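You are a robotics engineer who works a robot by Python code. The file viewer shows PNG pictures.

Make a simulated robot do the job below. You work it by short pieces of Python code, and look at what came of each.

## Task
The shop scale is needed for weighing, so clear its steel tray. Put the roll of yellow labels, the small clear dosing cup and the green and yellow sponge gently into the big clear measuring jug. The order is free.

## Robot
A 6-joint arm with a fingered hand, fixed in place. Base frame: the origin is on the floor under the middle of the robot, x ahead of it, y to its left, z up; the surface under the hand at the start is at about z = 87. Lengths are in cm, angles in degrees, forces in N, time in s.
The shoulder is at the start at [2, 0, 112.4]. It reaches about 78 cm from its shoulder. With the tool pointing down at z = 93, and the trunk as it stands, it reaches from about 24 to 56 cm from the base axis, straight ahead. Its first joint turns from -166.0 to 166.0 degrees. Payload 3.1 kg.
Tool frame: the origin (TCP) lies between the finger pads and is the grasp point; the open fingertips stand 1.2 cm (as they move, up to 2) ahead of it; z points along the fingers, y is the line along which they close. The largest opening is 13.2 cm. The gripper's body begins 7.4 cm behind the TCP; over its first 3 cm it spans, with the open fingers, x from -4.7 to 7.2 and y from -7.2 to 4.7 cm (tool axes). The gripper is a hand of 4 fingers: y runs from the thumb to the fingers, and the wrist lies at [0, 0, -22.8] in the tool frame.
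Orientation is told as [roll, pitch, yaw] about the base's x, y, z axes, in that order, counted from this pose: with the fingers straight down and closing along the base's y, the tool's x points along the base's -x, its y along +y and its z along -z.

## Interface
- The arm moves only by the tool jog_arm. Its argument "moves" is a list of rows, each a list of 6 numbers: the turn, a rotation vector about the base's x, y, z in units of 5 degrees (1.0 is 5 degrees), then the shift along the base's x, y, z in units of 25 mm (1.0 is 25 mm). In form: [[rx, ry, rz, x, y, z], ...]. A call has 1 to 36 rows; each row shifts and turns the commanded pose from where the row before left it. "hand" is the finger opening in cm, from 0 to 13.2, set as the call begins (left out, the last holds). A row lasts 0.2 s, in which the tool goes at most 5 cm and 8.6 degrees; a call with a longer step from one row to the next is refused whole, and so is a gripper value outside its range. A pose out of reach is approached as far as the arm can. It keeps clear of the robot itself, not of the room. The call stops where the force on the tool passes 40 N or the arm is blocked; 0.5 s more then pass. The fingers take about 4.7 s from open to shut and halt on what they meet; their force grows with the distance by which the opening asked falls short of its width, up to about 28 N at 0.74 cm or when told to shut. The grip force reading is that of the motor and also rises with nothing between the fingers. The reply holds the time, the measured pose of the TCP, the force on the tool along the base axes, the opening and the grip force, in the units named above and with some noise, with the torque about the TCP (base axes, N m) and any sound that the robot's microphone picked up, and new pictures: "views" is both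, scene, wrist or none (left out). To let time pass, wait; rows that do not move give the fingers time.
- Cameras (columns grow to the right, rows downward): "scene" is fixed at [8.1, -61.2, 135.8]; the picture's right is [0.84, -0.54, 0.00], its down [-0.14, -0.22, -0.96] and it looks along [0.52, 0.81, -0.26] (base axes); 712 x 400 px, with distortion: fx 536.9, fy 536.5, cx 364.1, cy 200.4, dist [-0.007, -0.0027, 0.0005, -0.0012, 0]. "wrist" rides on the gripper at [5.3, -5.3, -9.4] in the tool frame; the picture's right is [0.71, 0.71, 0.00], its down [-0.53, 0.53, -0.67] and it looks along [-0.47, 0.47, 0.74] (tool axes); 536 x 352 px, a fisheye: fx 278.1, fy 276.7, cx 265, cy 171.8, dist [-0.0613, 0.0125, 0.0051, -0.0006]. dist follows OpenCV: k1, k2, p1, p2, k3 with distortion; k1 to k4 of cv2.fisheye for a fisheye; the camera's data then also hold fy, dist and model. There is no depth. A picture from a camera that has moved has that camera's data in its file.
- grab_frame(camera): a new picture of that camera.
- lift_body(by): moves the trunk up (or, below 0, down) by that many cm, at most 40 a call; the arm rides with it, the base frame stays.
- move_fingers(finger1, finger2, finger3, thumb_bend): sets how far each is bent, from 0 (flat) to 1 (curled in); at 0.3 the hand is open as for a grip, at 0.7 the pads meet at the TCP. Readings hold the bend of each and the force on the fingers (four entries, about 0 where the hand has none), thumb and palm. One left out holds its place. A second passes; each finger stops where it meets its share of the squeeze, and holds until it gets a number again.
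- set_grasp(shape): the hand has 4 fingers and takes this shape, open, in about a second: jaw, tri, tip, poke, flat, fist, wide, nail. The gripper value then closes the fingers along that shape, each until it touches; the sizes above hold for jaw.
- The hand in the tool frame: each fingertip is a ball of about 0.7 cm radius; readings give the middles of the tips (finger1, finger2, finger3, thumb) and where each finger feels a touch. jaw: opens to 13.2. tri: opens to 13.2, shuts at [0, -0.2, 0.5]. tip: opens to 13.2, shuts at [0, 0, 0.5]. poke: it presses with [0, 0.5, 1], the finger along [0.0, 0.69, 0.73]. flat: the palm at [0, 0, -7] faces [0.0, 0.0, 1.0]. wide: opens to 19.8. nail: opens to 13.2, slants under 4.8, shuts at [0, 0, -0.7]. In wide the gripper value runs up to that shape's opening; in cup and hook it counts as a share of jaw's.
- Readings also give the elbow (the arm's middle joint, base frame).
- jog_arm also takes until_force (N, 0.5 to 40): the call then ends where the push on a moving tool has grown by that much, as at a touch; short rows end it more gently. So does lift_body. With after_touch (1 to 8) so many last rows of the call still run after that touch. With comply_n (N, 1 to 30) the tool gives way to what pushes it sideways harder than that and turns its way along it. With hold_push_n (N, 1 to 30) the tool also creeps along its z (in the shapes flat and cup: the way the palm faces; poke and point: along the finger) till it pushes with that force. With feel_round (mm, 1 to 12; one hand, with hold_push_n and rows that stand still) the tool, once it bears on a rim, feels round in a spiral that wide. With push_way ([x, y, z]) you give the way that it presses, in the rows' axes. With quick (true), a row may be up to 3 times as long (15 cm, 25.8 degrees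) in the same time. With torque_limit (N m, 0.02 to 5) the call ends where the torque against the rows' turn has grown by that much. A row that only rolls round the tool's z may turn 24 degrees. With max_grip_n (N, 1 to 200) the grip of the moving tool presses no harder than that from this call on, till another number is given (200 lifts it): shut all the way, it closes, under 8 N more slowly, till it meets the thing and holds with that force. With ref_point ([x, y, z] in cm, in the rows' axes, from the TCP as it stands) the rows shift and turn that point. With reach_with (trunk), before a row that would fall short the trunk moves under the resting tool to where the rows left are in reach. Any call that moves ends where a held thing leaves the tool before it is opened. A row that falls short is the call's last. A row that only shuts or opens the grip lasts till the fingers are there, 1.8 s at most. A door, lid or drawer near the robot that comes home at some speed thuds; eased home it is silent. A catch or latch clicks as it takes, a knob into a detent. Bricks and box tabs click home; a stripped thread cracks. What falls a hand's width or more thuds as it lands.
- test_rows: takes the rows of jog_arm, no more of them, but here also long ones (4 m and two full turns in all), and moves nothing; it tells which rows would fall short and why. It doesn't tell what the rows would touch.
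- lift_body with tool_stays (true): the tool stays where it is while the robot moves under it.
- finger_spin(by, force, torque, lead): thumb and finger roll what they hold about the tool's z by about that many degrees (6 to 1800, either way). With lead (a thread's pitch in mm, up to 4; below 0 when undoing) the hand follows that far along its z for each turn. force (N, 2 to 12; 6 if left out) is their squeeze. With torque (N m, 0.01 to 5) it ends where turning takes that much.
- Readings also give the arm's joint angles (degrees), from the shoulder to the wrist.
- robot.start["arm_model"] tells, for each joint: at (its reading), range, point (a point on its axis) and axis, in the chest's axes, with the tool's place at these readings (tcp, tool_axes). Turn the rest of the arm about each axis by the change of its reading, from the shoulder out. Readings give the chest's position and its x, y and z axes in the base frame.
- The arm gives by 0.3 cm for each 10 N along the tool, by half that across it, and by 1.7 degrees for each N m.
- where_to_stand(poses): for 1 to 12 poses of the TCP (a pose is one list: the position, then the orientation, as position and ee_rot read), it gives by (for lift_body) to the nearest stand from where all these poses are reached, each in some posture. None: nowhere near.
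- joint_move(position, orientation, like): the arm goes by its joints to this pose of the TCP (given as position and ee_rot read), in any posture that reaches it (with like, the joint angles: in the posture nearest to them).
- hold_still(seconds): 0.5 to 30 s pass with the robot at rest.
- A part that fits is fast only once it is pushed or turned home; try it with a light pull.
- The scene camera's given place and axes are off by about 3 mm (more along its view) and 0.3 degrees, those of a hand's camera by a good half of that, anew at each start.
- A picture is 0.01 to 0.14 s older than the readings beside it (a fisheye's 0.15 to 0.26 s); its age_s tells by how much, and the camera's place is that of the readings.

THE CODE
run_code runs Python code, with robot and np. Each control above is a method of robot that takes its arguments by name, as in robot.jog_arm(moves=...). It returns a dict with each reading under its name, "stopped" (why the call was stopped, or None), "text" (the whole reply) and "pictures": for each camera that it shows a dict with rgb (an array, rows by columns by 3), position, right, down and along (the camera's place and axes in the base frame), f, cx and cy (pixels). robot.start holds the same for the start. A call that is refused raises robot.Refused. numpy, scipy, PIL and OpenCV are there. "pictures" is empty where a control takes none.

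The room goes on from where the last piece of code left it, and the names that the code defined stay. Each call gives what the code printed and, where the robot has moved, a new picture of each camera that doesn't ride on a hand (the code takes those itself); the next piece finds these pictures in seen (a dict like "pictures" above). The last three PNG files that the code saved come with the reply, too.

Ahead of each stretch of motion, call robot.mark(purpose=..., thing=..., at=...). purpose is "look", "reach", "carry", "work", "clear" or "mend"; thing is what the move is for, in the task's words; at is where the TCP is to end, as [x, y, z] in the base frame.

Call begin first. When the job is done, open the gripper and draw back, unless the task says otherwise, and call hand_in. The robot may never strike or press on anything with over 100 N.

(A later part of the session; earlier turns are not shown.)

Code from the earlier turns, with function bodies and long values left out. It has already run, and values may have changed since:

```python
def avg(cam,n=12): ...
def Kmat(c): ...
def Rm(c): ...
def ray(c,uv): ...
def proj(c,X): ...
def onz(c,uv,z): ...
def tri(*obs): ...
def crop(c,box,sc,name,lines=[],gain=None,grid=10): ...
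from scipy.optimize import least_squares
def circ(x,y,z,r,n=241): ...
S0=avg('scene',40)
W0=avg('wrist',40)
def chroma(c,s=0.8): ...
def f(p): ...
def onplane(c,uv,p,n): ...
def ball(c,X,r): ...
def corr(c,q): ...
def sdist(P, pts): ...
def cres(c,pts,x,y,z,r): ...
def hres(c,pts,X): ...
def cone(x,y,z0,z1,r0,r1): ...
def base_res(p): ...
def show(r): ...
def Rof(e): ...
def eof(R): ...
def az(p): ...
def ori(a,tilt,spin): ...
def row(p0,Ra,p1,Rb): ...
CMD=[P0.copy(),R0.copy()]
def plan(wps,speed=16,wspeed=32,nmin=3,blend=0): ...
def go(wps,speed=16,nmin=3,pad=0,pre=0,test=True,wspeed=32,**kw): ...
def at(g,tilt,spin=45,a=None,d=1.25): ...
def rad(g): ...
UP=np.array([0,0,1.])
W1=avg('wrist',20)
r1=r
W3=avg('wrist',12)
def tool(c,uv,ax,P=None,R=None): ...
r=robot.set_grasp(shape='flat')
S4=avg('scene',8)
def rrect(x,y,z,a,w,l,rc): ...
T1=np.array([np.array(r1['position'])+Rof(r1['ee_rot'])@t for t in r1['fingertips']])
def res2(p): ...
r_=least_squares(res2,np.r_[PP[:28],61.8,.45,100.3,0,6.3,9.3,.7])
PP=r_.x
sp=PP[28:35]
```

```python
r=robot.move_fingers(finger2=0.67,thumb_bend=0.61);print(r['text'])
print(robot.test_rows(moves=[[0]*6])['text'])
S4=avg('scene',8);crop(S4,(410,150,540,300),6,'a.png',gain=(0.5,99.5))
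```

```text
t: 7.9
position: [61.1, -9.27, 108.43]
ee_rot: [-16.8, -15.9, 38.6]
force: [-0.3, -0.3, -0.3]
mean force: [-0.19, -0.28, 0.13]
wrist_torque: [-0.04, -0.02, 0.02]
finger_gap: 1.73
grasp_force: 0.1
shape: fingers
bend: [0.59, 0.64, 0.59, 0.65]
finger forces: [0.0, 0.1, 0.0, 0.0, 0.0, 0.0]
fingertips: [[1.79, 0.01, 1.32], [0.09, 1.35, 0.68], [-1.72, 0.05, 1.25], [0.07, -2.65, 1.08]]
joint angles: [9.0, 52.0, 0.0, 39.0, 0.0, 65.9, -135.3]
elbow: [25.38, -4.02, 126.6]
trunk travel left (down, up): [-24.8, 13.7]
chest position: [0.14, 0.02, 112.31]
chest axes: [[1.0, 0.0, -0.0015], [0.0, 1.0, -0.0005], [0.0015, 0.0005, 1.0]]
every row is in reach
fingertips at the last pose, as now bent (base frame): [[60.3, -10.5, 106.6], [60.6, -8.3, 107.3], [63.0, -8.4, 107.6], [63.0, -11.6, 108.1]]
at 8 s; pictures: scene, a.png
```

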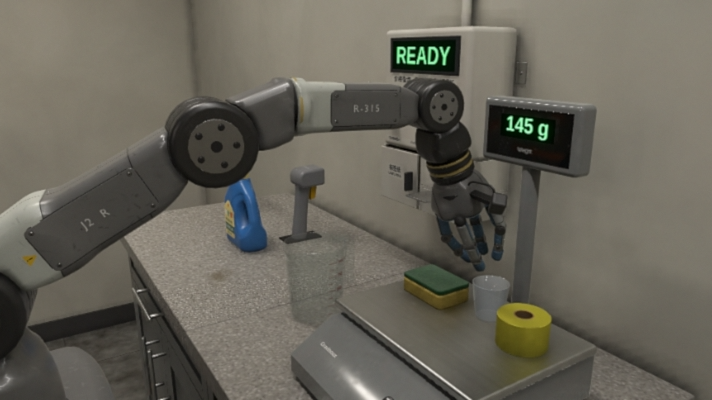

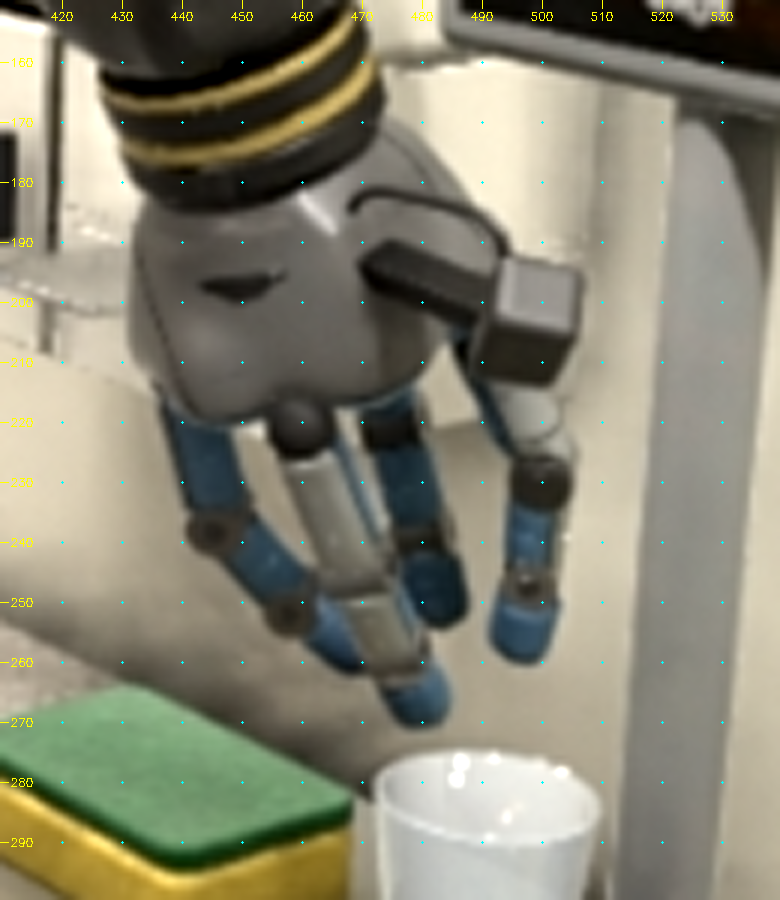

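```python
cu=PP[22:27];ro=PP[18:22];zt=PP[27];J=PP[12:18]
cc=np.array([cu[0],cu[1],101.6]);a_=az(cc+[0.5,3.2,0]);er=rad(cc+[0.5,3.2,0]);el=np.cross(UP,er)
g=cc+3.25*el+0.25*er
robot.mark(purpose='reach',thing='small clear dosing cup',at=[float(v) for v in at(g,23,0,a_,.55)[0]])
r=go([at(g+3.0*UP-0.8*er,23,3,a_,.55),at(g,23,0,a_,.55)],speed=5,wspeed=32,pad=1,max_grip_n=6)
W5=avg('wrist',10);S5=avg('scene',10)
crop(S5,(420,190,560,340),6,'a.png',gain=(0.5,99.5))
crop(corr(W5,PP[6:12]),(100,0,440,300),3,'c.png',[circ(cu[0],cu[1],cu[2],cu[4]),circ(cu[0],cu[1],zt,cu[3]),circ(*ro)],grid=20)
```

```text
t: 10.8
position: [64.13, -6.69, 102.19]
ee_rot: [-0.3, -23.0, -5.6]
force: [-0.2, 0.6, 0.1]
wrist_torque: [-0.03, 0.01, -0.02]
finger_gap: 1.41
grasp_force: 0.1
shape: fingers
bend: [0.59, 0.67, 0.59, 0.62]
finger forces: [0.0, 0.0, 0.1, 0.1, 0.0, 0.0]
fingertips: [[1.79, 0.01, 1.32], [0.01, 1.14, 0.52], [-1.72, 0.05, 1.25], [0.03, -2.11, 0.59]]
joint angles: [6.2, 64.6, 0.0, 27.7, 0.0, 64.6, -90.5]
elbow: [28.08, -2.83, 121.28]
joints allow a turn about the tool's z of: [260.0, -80.0]
trunk travel left (down, up): [-24.8, 13.7]
chest position: [0.15, 0.02, 112.32]
chest axes: [[1.0, 0.0, -0.0016], [0.0, 1.0, -0.0006], [0.0016, 0.0006, 1.0]]
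aim [ 64.24  -6.51 102.11] [  0.   -23.    -5.98]
at 11 s; pictures: scene, a.png, c.png
```

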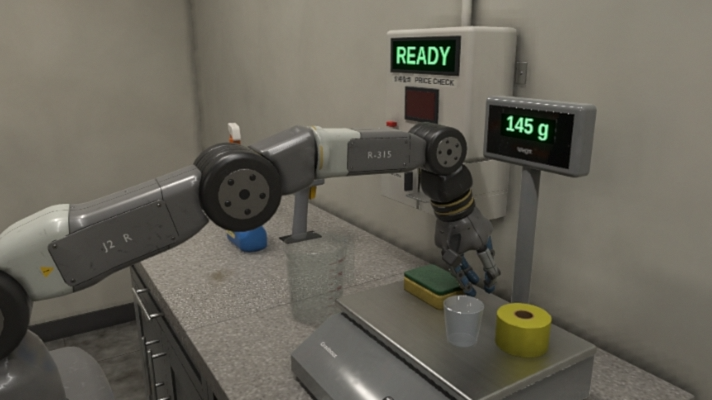

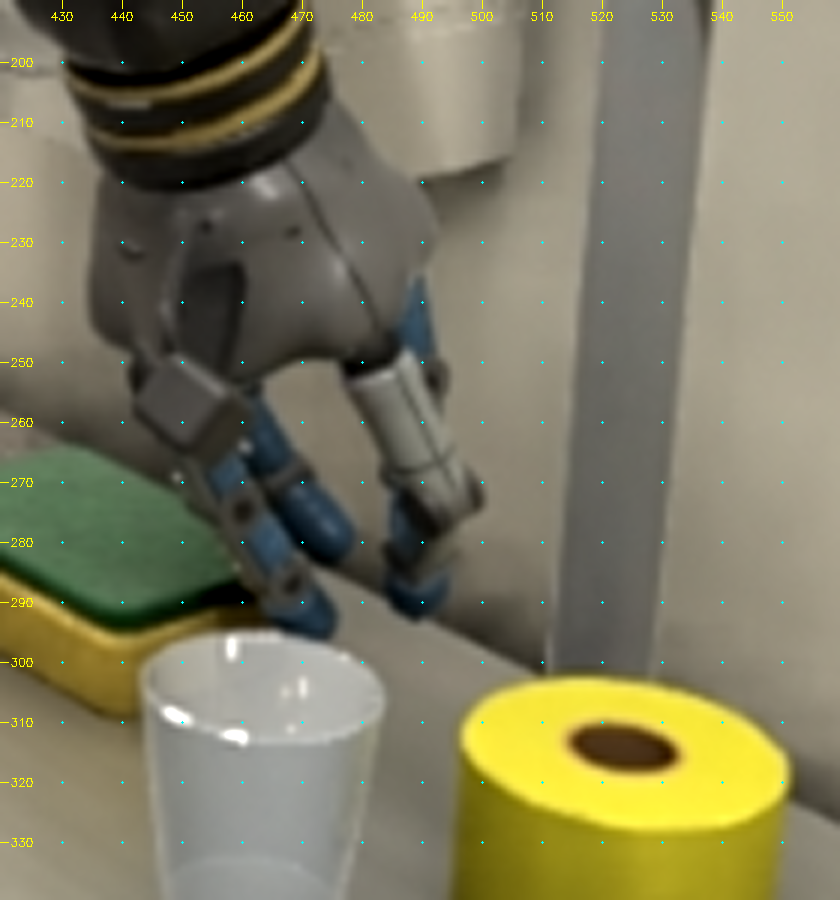

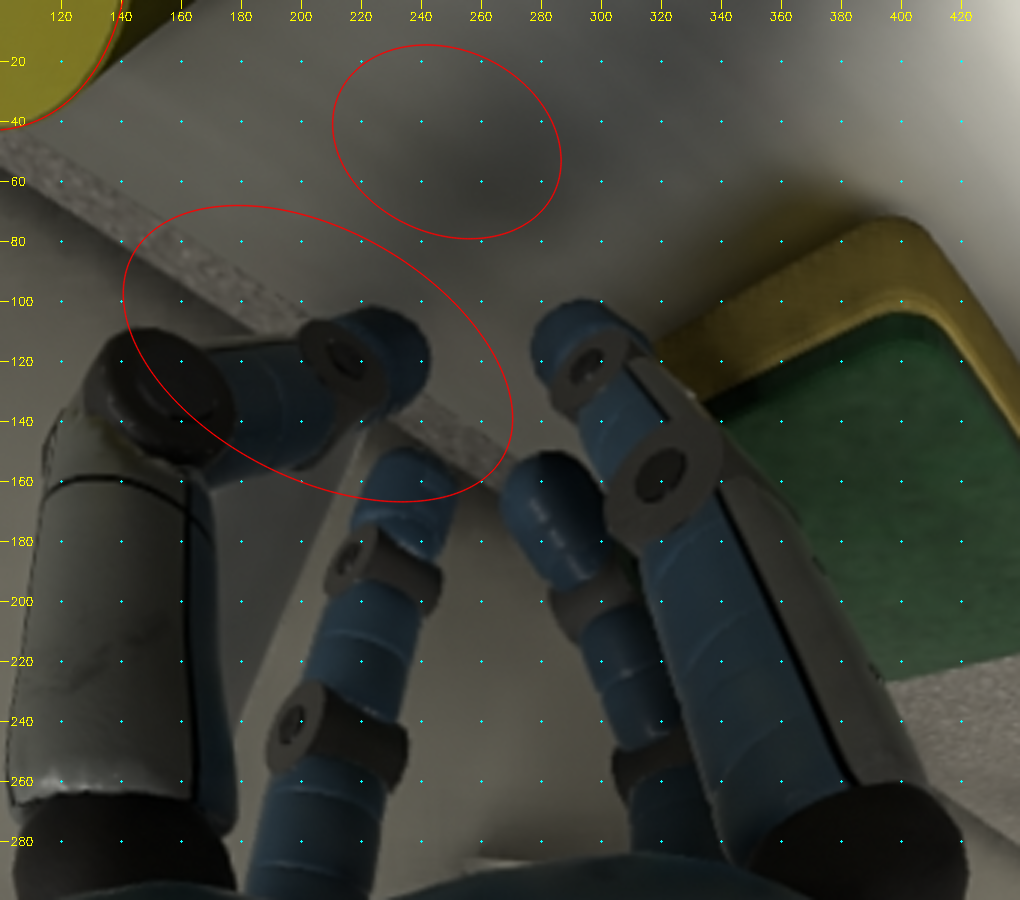

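```python
S5=avg('scene',25);W5=avg('wrist',10)
crop(S5,(425,280,505,360),12,'a.png',gain=(0.5,99.5))
crop(W5,(0,0,536,352),2,'c.png',grid=0)
print(onz(corr(S5,PP[:6]),(463.5,304),cu[2]))
```

```text
[ 55.52 -12.81 102.82]
at 11 s; pictures: a.png, c.png
```

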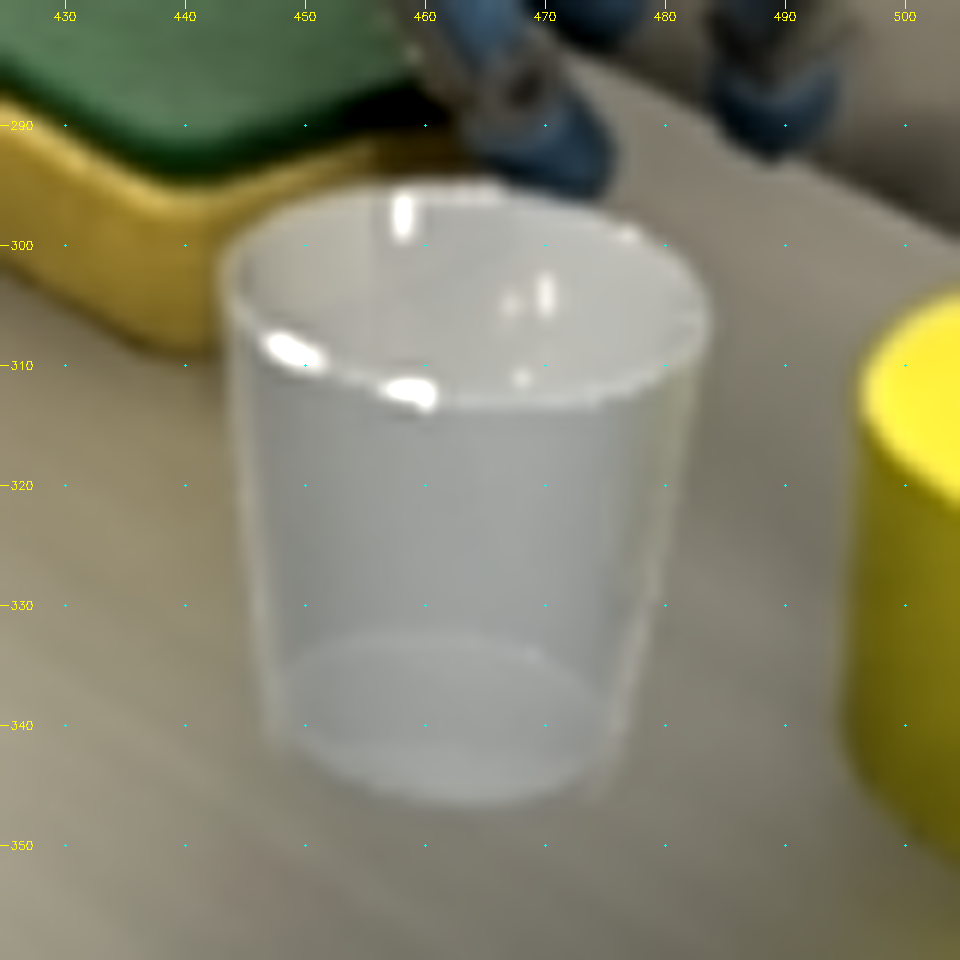

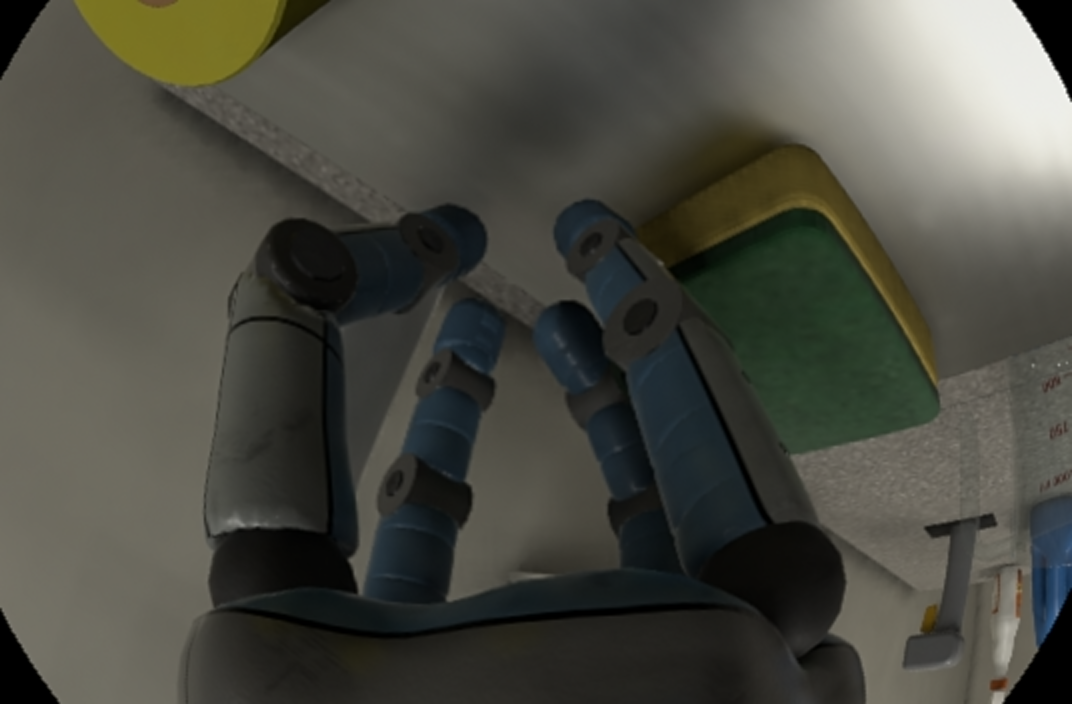

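```python
Sc=corr(S5,PP[:6])
def f(p):
    return np.r_[cres(Sc,[(443,302),(460,294.6),(483.8,306),(466,313.7)],p[0],p[1],cu[2],cu[4]),hres(Sc,[(446.5,338),(463,346.5),(477,338),(444.5,320),(480.5,320)],cone(p[0],p[1],zt,*cu[2:]))]
q=least_squares(f,[55.5,-12.8]);print(q.x,q.fun)
cc=np.array([*q.x,101.5]);er=rad(cc+[.8,3.5,0]);a_=az(cc+[.8,3.5,0]);el=np.cross(UP,er)
g=cc+3.7*el
robot.mark(purpose='mend',thing='small clear dosing cup',at=[float(v) for v in at(g,7,0,a_,.55)[0]])
r=robot.move_fingers(thumb_bend=0.555)
CMD[:]=[np.array(r['position']),Rof(r['ee_rot'])]
r=go([at([61.5,-7.4,105.3],18,0,-8,.55),at(g+4.0*UP,8.5,0,a_,.55)],speed=9,pad=1)
W6=avg('wrist',12);S6=avg('scene',10);r6=r
crop(corr(W6,PP[6:12]),(60,0,400,260),4,'c.png',[circ(cc[0],cc[1],cu[2],cu[4]),circ(cc[0],cc[1],zt,cu[3]),circ(*ro)],grid=20)
```

```text
[ 55.63 -12.65] [ 0.11  0.05  0.05 -0.86  0.28  0.69 -0.02 -0.04  0.34]
t: 13.8
position: [56.12, -8.99, 105.98]
ee_rot: [0.2, -8.3, -9.7]
force: [0.2, -0.3, -0.3]
wrist_torque: [-0.03, 0.03, 0.01]
finger_gap: 2.15
grasp_force: 0.1
shape: fingers
bend: [0.59, 0.67, 0.59, 0.55]
finger forces: [0.1, 0.1, 0.0, 0.0, 0.0, 0.0]
fingertips: [[1.79, 0.01, 1.32], [0.01, 1.14, 0.52], [-1.72, 0.05, 1.25], [-0.08, -3.23, 0.52]]
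joint angles: [9.6, 54.6, 0.0, 35.7, 0.3, 81.3, -89.8]
elbow: [25.74, -3.73, 125.68]
joints allow a turn about the tool's z of: [260.0, -80.0]
trunk travel left (down, up): [-24.8, 13.7]
chest position: [0.14, 0.02, 112.31]
chest axes: [[1.0, 0.0, -0.0016], [0.0, 1.0, -0.0005], [0.0016, 0.0005, 1.0]]
aim [ 56.16  -8.99 106.04] [ 0.   -8.5  -9.54]
at 14 s; pictures: scene, c.png
```

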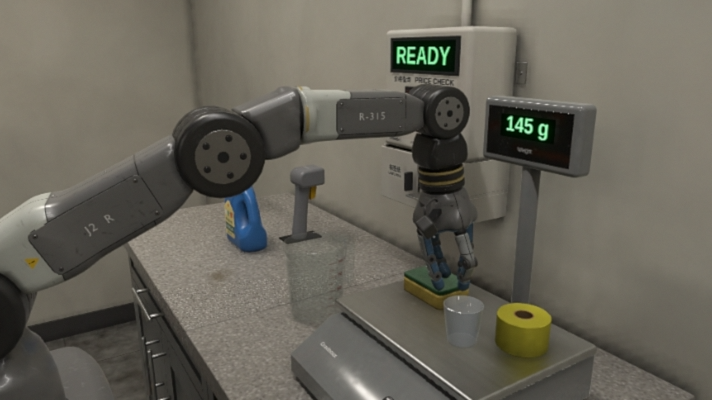

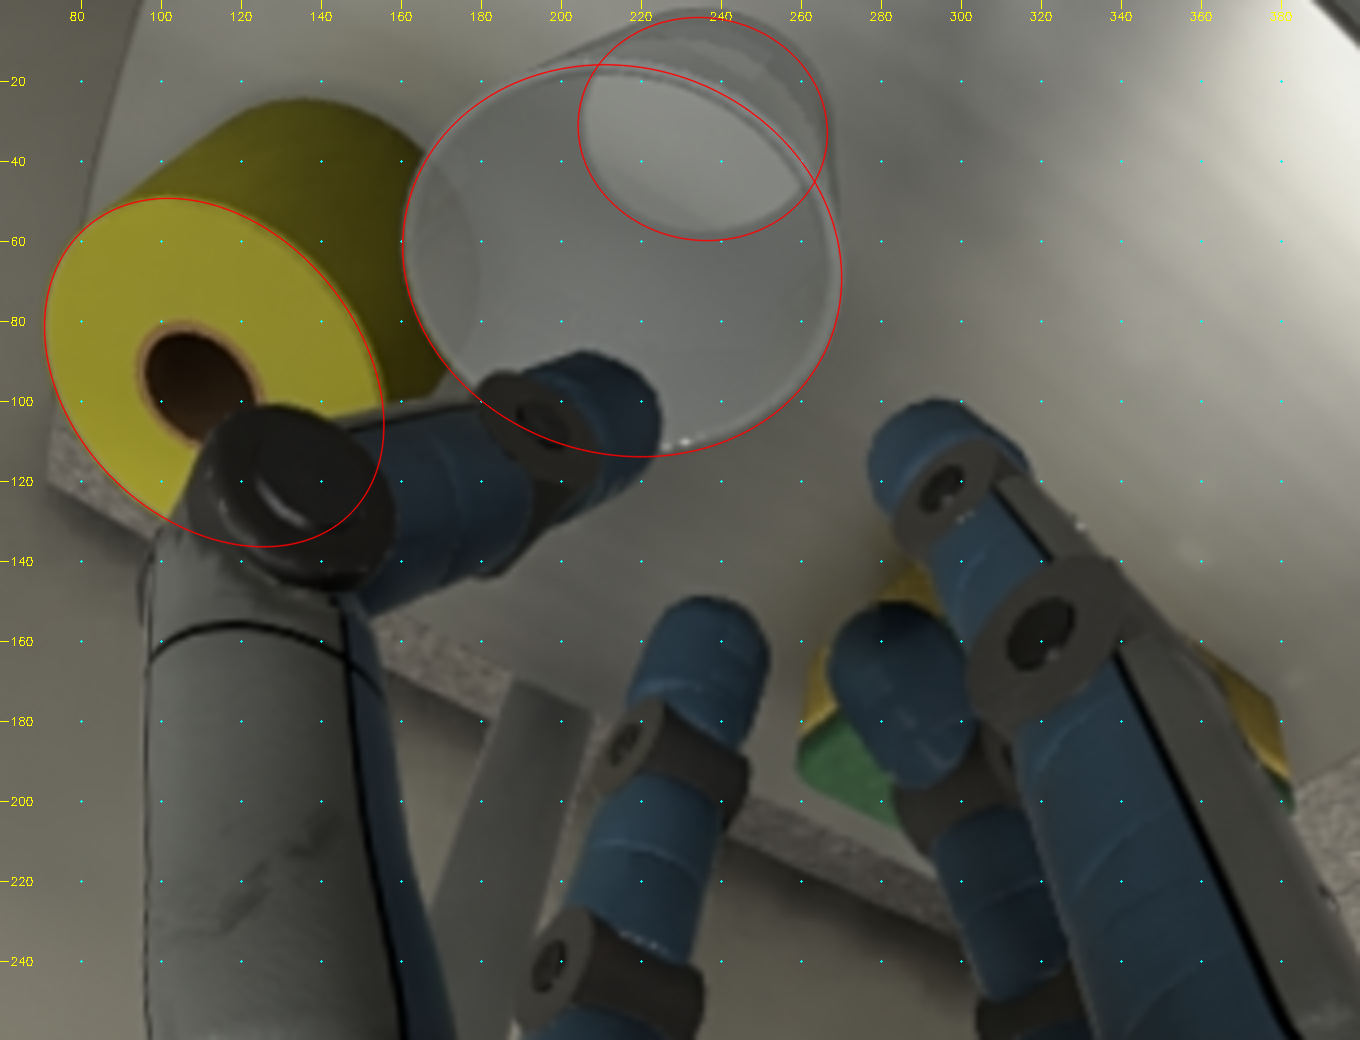

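```python
r=go([at(g,7.5,0,a_,.55)],speed=2.5,pad=0,until_force=2.0)
W7=avg('wrist',8);S7=avg('scene',10);r7=r
crop(S7,(410,220,560,370),6,'a.png',gain=(0.5,99.5))
crop(corr(W7,PP[6:12]),(60,0,400,260),3,'c.png',[circ(cc[0],cc[1],cu[2],cu[4]),circ(cc[0],cc[1],zt,cu[3]),circ(*ro)],grid=20)
```

```text
t: 16.4
position: [56.15, -8.91, 102.03]
ee_rot: [0.4, -7.7, -9.8]
force: [-0.1, -0.4, -0.5]
wrist_torque: [-0.02, 0.01, 0.03]
finger_gap: 2.15
grasp_force: 0.0
shape: fingers
bend: [0.59, 0.67, 0.59, 0.55]
finger forces: [0.1, 0.1, 0.1, 0.1, 0.1, 0.1]
fingertips: [[1.79, 0.01, 1.32], [0.01, 1.14, 0.52], [-1.72, 0.05, 1.25], [-0.08, -3.23, 0.52]]
joint angles: [9.6, 55.0, 0.0, 43.3, 0.4, 73.9, -89.9]
elbow: [26.05, -4.29, 125.05]
joints allow a turn about the tool's z of: [260.0, -80.0]
trunk travel left (down, up): [-24.8, 13.7]
chest position: [0.14, 0.02, 112.32]
chest axes: [[1.0, 0.0, -0.0015], [0.0, 1.0, -0.0005], [0.0015, 0.0005, 1.0]]
aim [ 56.17  -8.99 102.05] [ 0.   -7.5  -9.54]
at 16 s; pictures: scene, a.png, c.png
```

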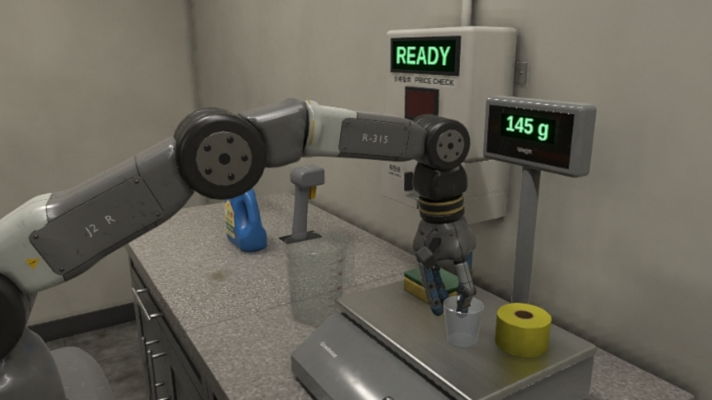

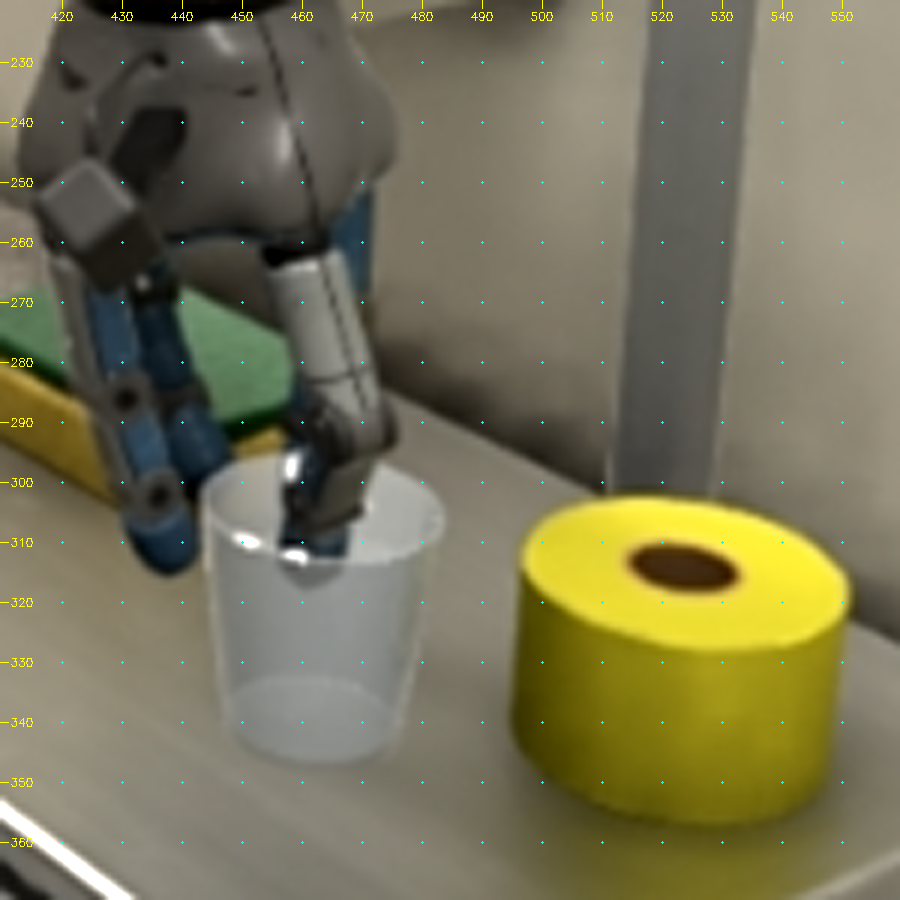

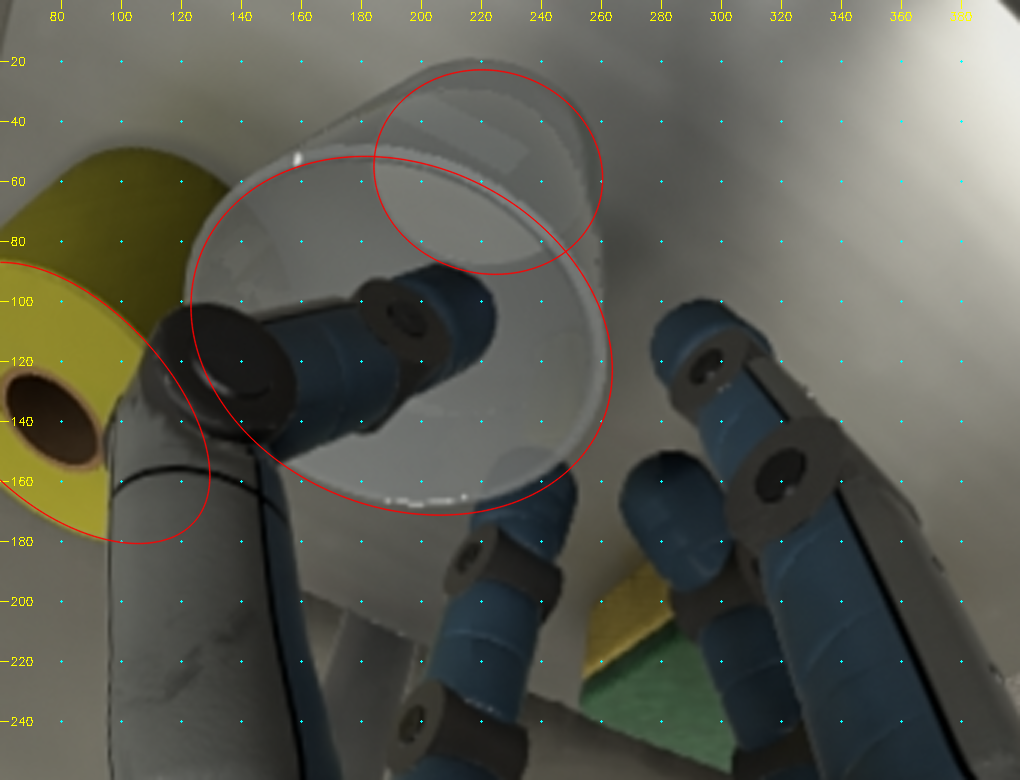

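```python
g2=cc+3.0*el
robot.mark(purpose='reach',thing='small clear dosing cup',at=[float(v) for v in at(g2,7.5,0,a_,.55)[0]])
CMD[:]=[np.array(r['position']),Rof(r['ee_rot'])]
r=go([at(g2,7.5,0,a_,.55)],speed=3,nmin=2,max_grip_n=5)
r=robot.move_fingers(thumb_bend=0.70,finger2=0.70);print(r['text'])
W8=avg('wrist',8);S8=avg('scene',10)
crop(S8,(410,220,560,370),6,'a.png',gain=(0.5,99.5))
crop(corr(W8,PP[6:12]),(60,0,400,260),3,'c.png',[circ(cc[0],cc[1],cu[2],cu[4]),circ(cc[0],cc[1],zt,cu[3]),circ(*ro)],grid=20)
```

```text
t: 17.1
position: [56.1, -9.69, 102.04]
ee_rot: [-0.1, -7.4, -9.8]
force: [0.6, -0.2, -0.6]
wrist_torque: [0.01, 0.01, 0.01]
finger_gap: 2.15
grasp_force: 0.0
shape: fingers
bend: [0.59, 0.67, 0.59, 0.55]
finger forces: [0.0, 0.0, 0.0, 0.0, 0.0, 0.0]
fingertips: [[1.79, 0.01, 1.32], [0.01, 1.14, 0.52], [-1.72, 0.05, 1.25], [-0.08, -3.23, 0.52]]
joint angles: [10.3, 55.5, 0.0, 42.4, 0.0, 74.7, -90.5]
elbow: [26.24, -4.41, 125.36]
joints allow a turn about the tool's z of: [260.0, -80.0]
trunk travel left (down, up): [-24.8, 13.7]
chest position: [0.15, -0.0, 112.32]
chest axes: [[1.0, 0.0, -0.0016], [0.0, 1.0, -0.0004], [0.0016, 0.0004, 1.0]]
aim [ 56.05  -9.68 102.05] [ 0.   -7.5  -9.54]
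t: 18.4
position: [56.12, -9.67, 102.05]
ee_rot: [0.0, -7.4, -9.9]
force: [0.4, 0.3, 0.2]
mean force: [0.26, -0.07, -0.17]
wrist_torque: [-0.01, 0.06, -0.03]
finger_gap: 1.65
grasp_force: 0.0
shape: fingers
bend: [0.59, 0.7, 0.59, 0.62]
finger forces: [0.0, 0.0, 0.0, 0.1, 0.0, 0.1]
fingertips: [[1.79, 0.01, 1.32], [-0.05, 0.72, 0.44], [-1.72, 0.05, 1.25], [0.0, -2.54, 0.8]]
joint angles: [10.3, 55.5, 0.0, 42.3, 0.0, 74.7, -90.5]
elbow: [26.24, -4.41, 125.36]
trunk travel left (down, up): [-24.8, 13.7]
chest position: [0.14, 0.01, 112.31]
chest axes: [[1.0, 0.0, -0.0016], [0.0, 1.0, -0.0005], [0.0016, 0.0005, 1.0]]
at 18 s; pictures: scene, a.png, c.png
```

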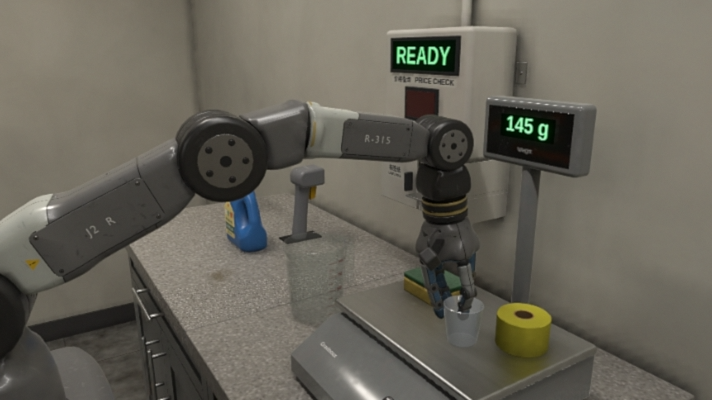

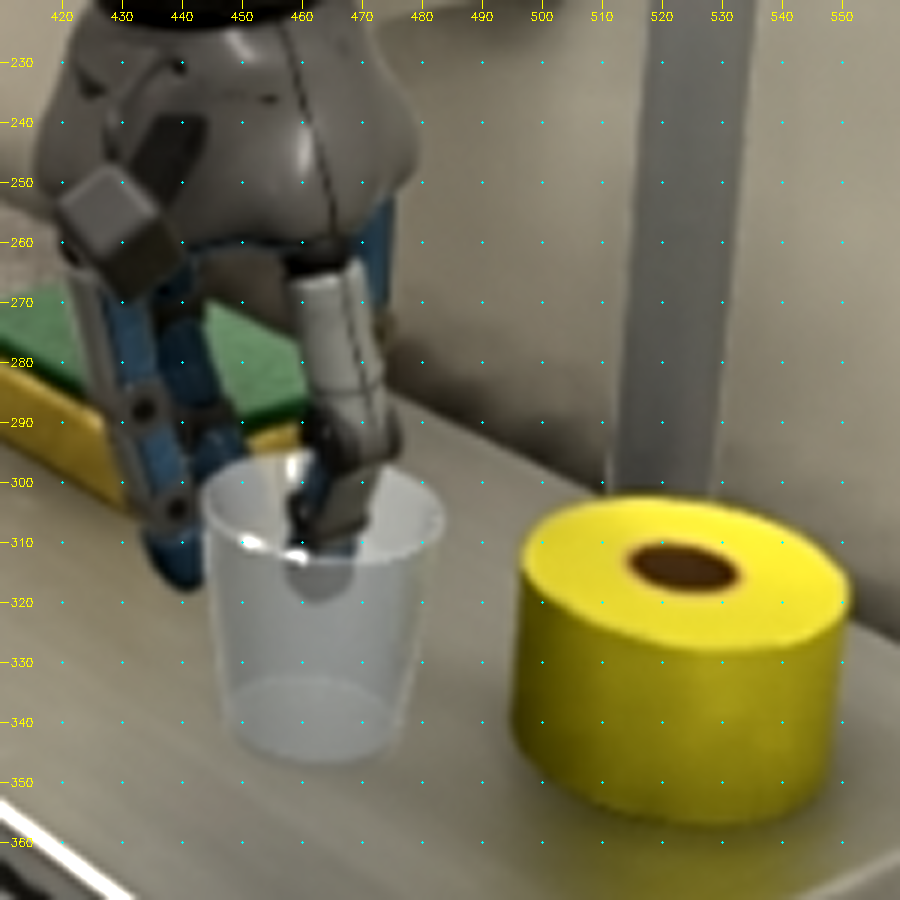

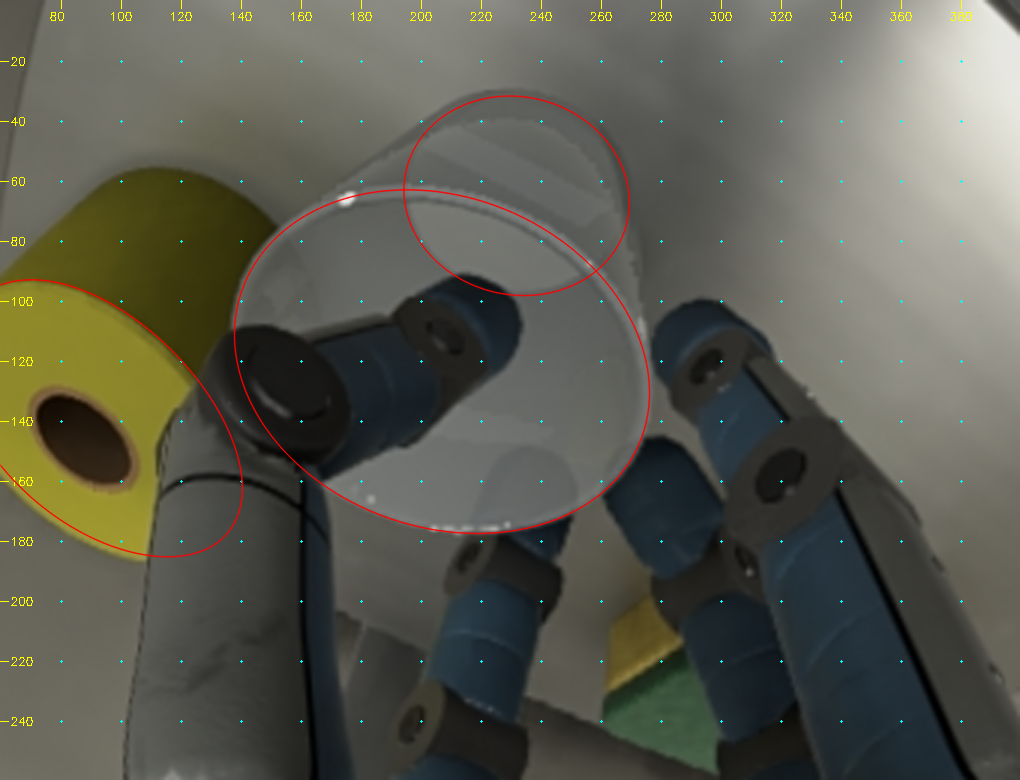

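```python
def brief(r):
    print('\n'.join(l for l in r['text'].split('\n') if not l.startswith(('chest','trunk','elbow','joints allow'))))
r=robot.hold_still(seconds=1.5);brief(r)
W8=avg('wrist',8);S8=avg('scene',10)
crop(S8,(410,220,560,370),6,'a.png',gain=(0.5,99.5))
crop(corr(W8,PP[6:12]),(60,0,400,260),3,'c.png',[circ(cc[0],cc[1],cu[2],cu[4]),circ(cc[0],cc[1],zt,cu[3]),circ(*ro)],grid=20)
```

```text
t: 19.9
position: [56.12, -9.68, 102.05]
ee_rot: [0.0, -7.4, -9.9]
force: [0.1, -0.4, 0.7]
mean force: [0.08, 0.0, 0.04]
wrist_torque: [-0.02, 0.0, 0.02]
finger_gap: 0.62
grasp_force: 0.4
shape: fingers
bend: [0.59, 0.7, 0.59, 0.7]
finger forces: [0.2, 0.2, 0.1, 0.1, 0.5, 0.0]
fingertips: [[1.79, 0.01, 1.32], [-0.05, 0.72, 0.44], [-1.72, 0.05, 1.25], [0.0, -0.86, 0.57]]
touch: [-, -, -, [0.09, -0.29, 0.71]]
joint angles: [10.3, 55.5, 0.0, 42.3, 0.0, 74.7, -90.5]
at 20 s; pictures: scene, a.png, c.png
```

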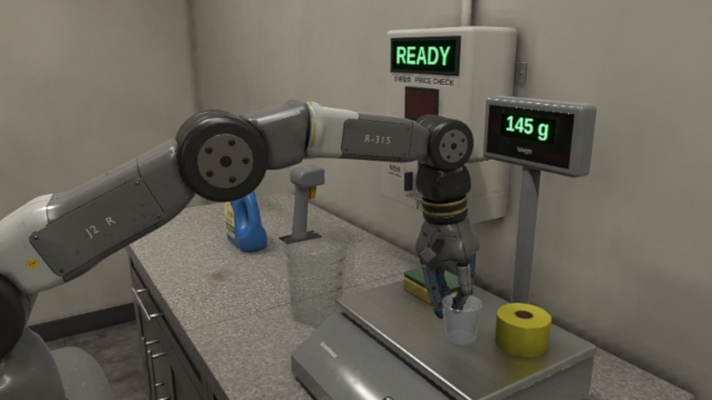

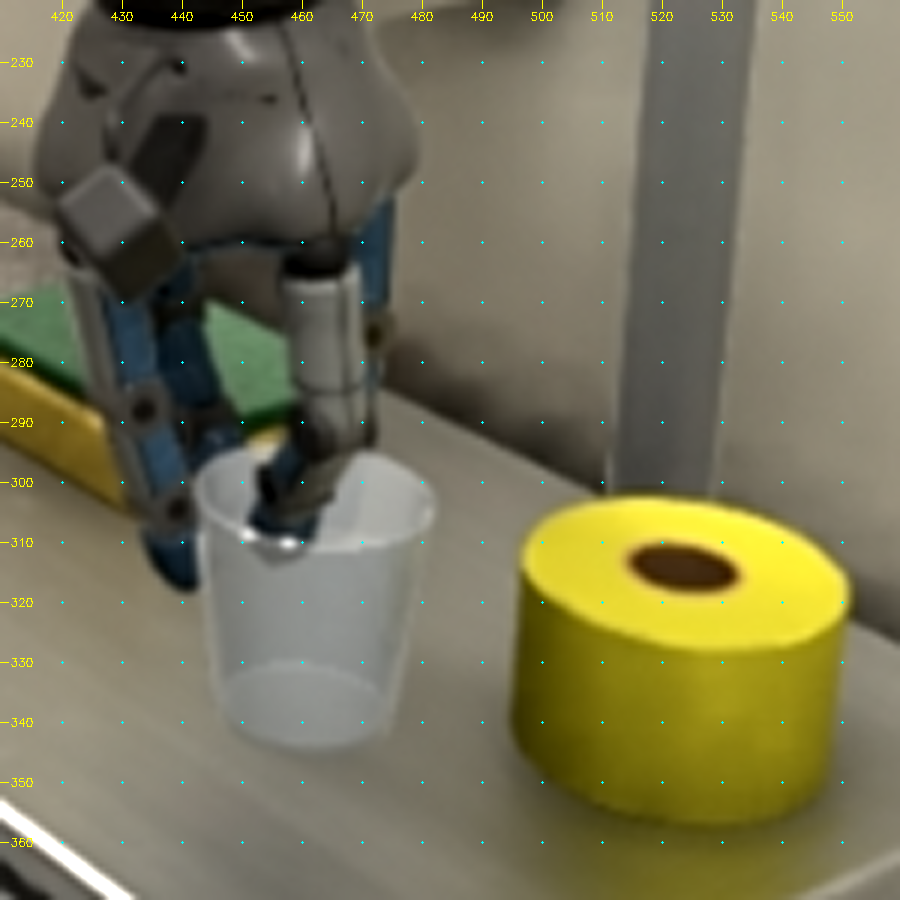

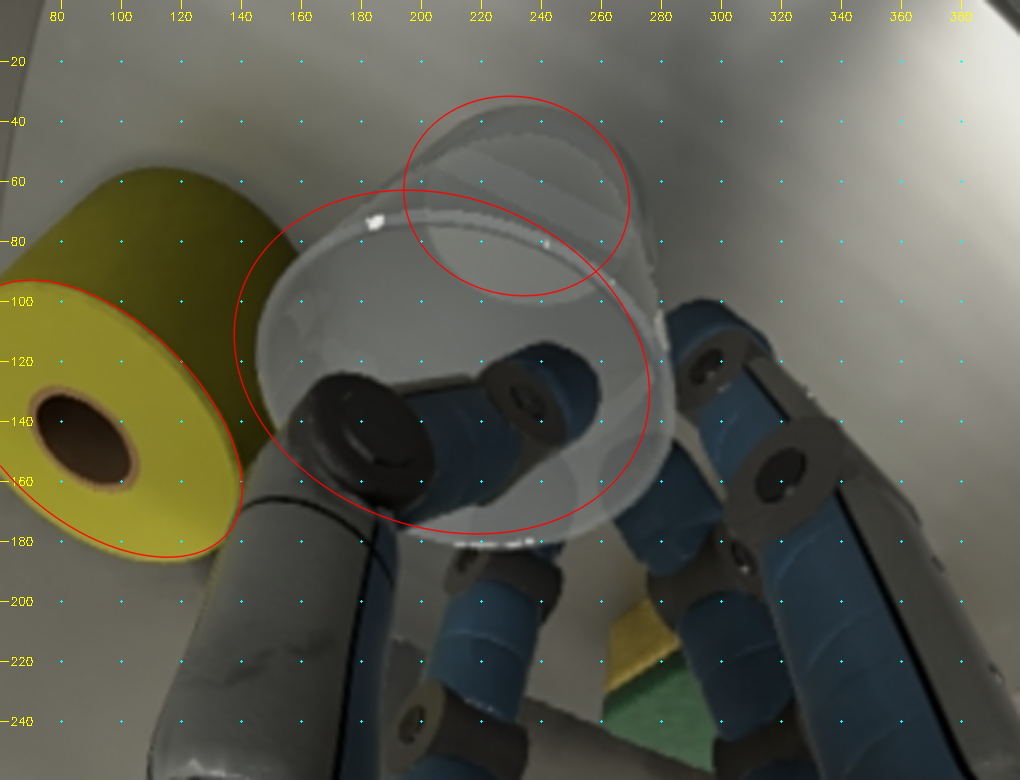

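```python
r=robot.move_fingers(thumb_bend=0.74,finger2=0.73);brief(r)
W8=avg('wrist',8);S8=avg('scene',10)
crop(S8,(410,220,560,370),6,'a.png',gain=(0.5,99.5))
crop(corr(W8,PP[6:12]),(60,0,400,260),3,'c.png',[circ(cc[0],cc[1],cu[2],cu[4]),circ(cc[0],cc[1],zt,cu[3]),circ(*ro)],grid=20)
```

```text
t: 20.8
position: [56.12, -9.67, 102.05]
ee_rot: [0.0, -7.4, -9.9]
force: [0.6, -1.0, 0.2]
mean force: [-0.16, 0.09, -0.05]
wrist_torque: [0.01, 0.03, -0.02]
finger_gap: 0.58
grasp_force: 4.0
shape: fingers
bend: [0.59, 0.7, 0.59, 0.69]
finger forces: [1.1, 2.3, 0.8, 0.0, 4.2, 0.0]
fingertips: [[1.79, 0.01, 1.32], [-0.07, 0.6, 0.54], [-1.72, 0.05, 1.25], [0.03, -0.59, 0.49]]
touch: [[1.56, -0.42, 1.32], [-0.1, 0.12, 0.35], [-2.01, -0.53, -0.76], [-0.02, -0.16, 0.45]]
joint angles: [10.3, 55.5, 0.0, 42.3, 0.0, 74.7, -90.5]
at 21 s; pictures: scene, a.png, c.png
```

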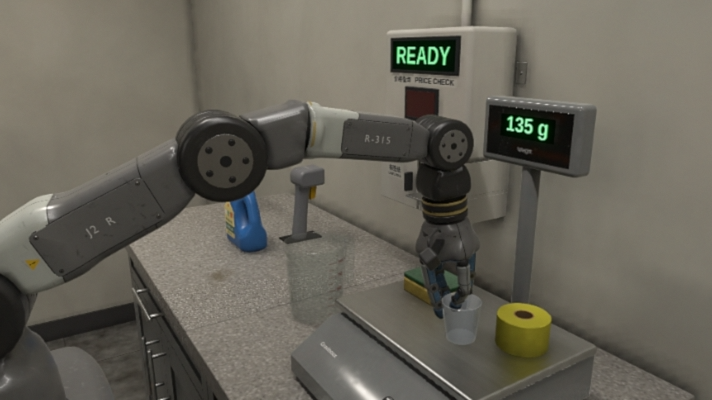

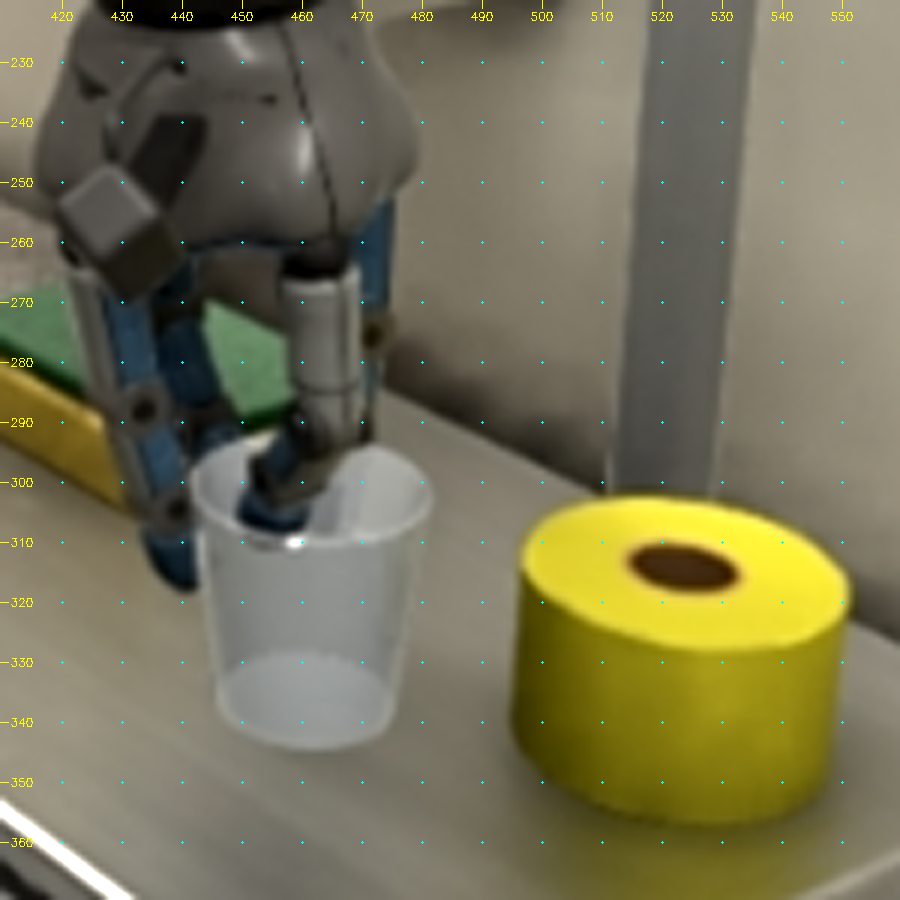

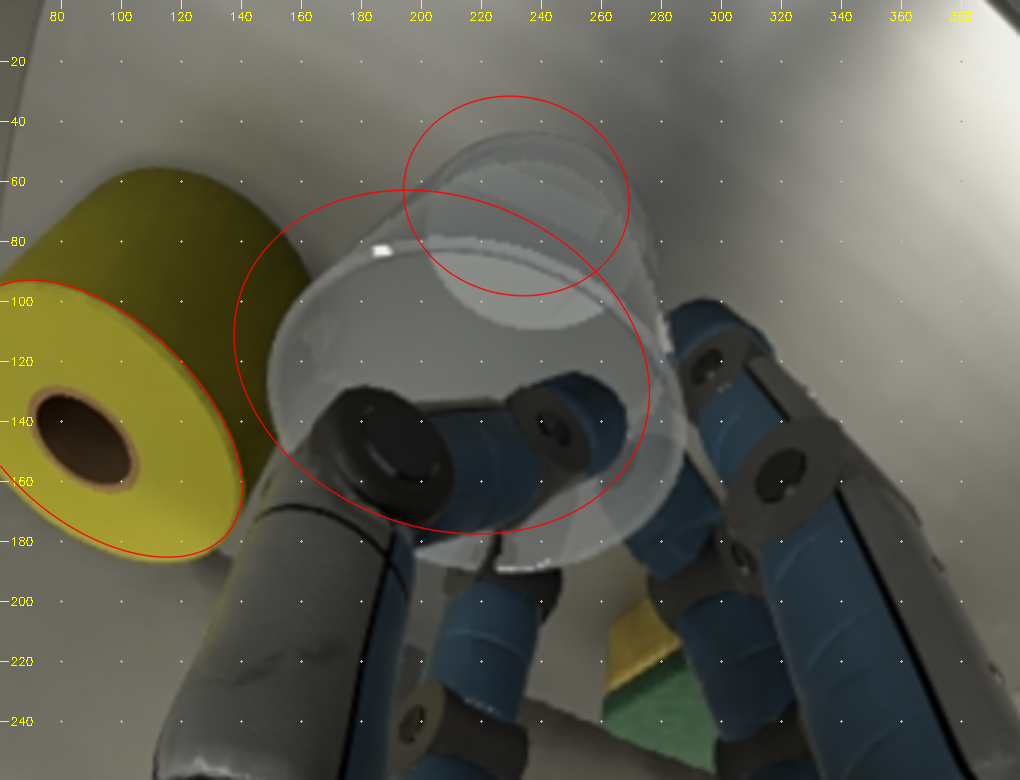

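```python
jc=np.array([J[0],J[1],0]);jr=rad(jc);jl=np.cross(UP,jr);ja=az(jc)
robot.mark(purpose='carry',thing='small clear dosing cup',at=[float(v) for v in jc+0.35*jr+92*UP])
CMD[:]=[np.array(r['position']),Rof(r['ee_rot'])]
r=go([at([56.0,-8.8,106],9,-3,-9,0),at([55.3,5,109],11,-42,5,0),at(jc+0.9*jr+107.8*UP,12,-90,ja,0)],speed=13,pad=1)
W9=avg('wrist',30);S9=avg('scene',30);r9=r
L=[circ(J[0],J[1],J[2],J[4]),circ(J[0],J[1],J[3],J[5])]
crop(corr(S9,PP[:6]),(240,110,400,340),4,'a.png',L,gain=(0.5,99.5))
crop(corr(W9,PP[6:12]),(100,0,440,260),4,'b.png',L,grid=20)
crop(chroma(corr(W9,PP[6:12])),(100,0,440,260),4,'c.png',L,gain=(2,65),grid=20)
```

```text
t: 25.6
position: [52.62, 23.51, 107.83]
ee_rot: [11.6, 0.0, -64.5]
force: [0.4, 0.3, -0.9]
wrist_torque: [0.0, 0.02, 0.02]
finger_gap: 0.58
grasp_force: 3.8
shape: fingers
bend: [0.59, 0.7, 0.59, 0.69]
finger forces: [1.1, 2.3, 0.7, 0.0, 4.1, 0.0]
fingertips: [[1.79, 0.01, 1.32], [-0.07, 0.6, 0.54], [-1.72, 0.05, 1.25], [0.03, -0.59, 0.49]]
touch: [[1.51, -0.55, 1.2], [-0.07, 0.27, 0.36], [-2.03, -0.53, -0.73], [0.0, -0.24, 0.46]]
joint angles: [-24.8, 54.1, 0.0, 33.3, 0.1, 80.8, -0.7]
elbow: [24.04, 10.1, 125.62]
joints allow a turn about the tool's z of: [170.0, -170.0]
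trunk travel left (down, up): [-24.8, 13.7]
chest position: [0.18, 0.19, 112.18]
chest axes: [[1.0, 0.0, -0.0014], [0.0, 1.0, -0.0013], [0.0014, 0.0013, 1.0]]
aim [ 52.81  23.61 107.8 ] [ 12.     0.   -65.08]
at 26 s; pictures: scene, a.png, b.png, c.png
```

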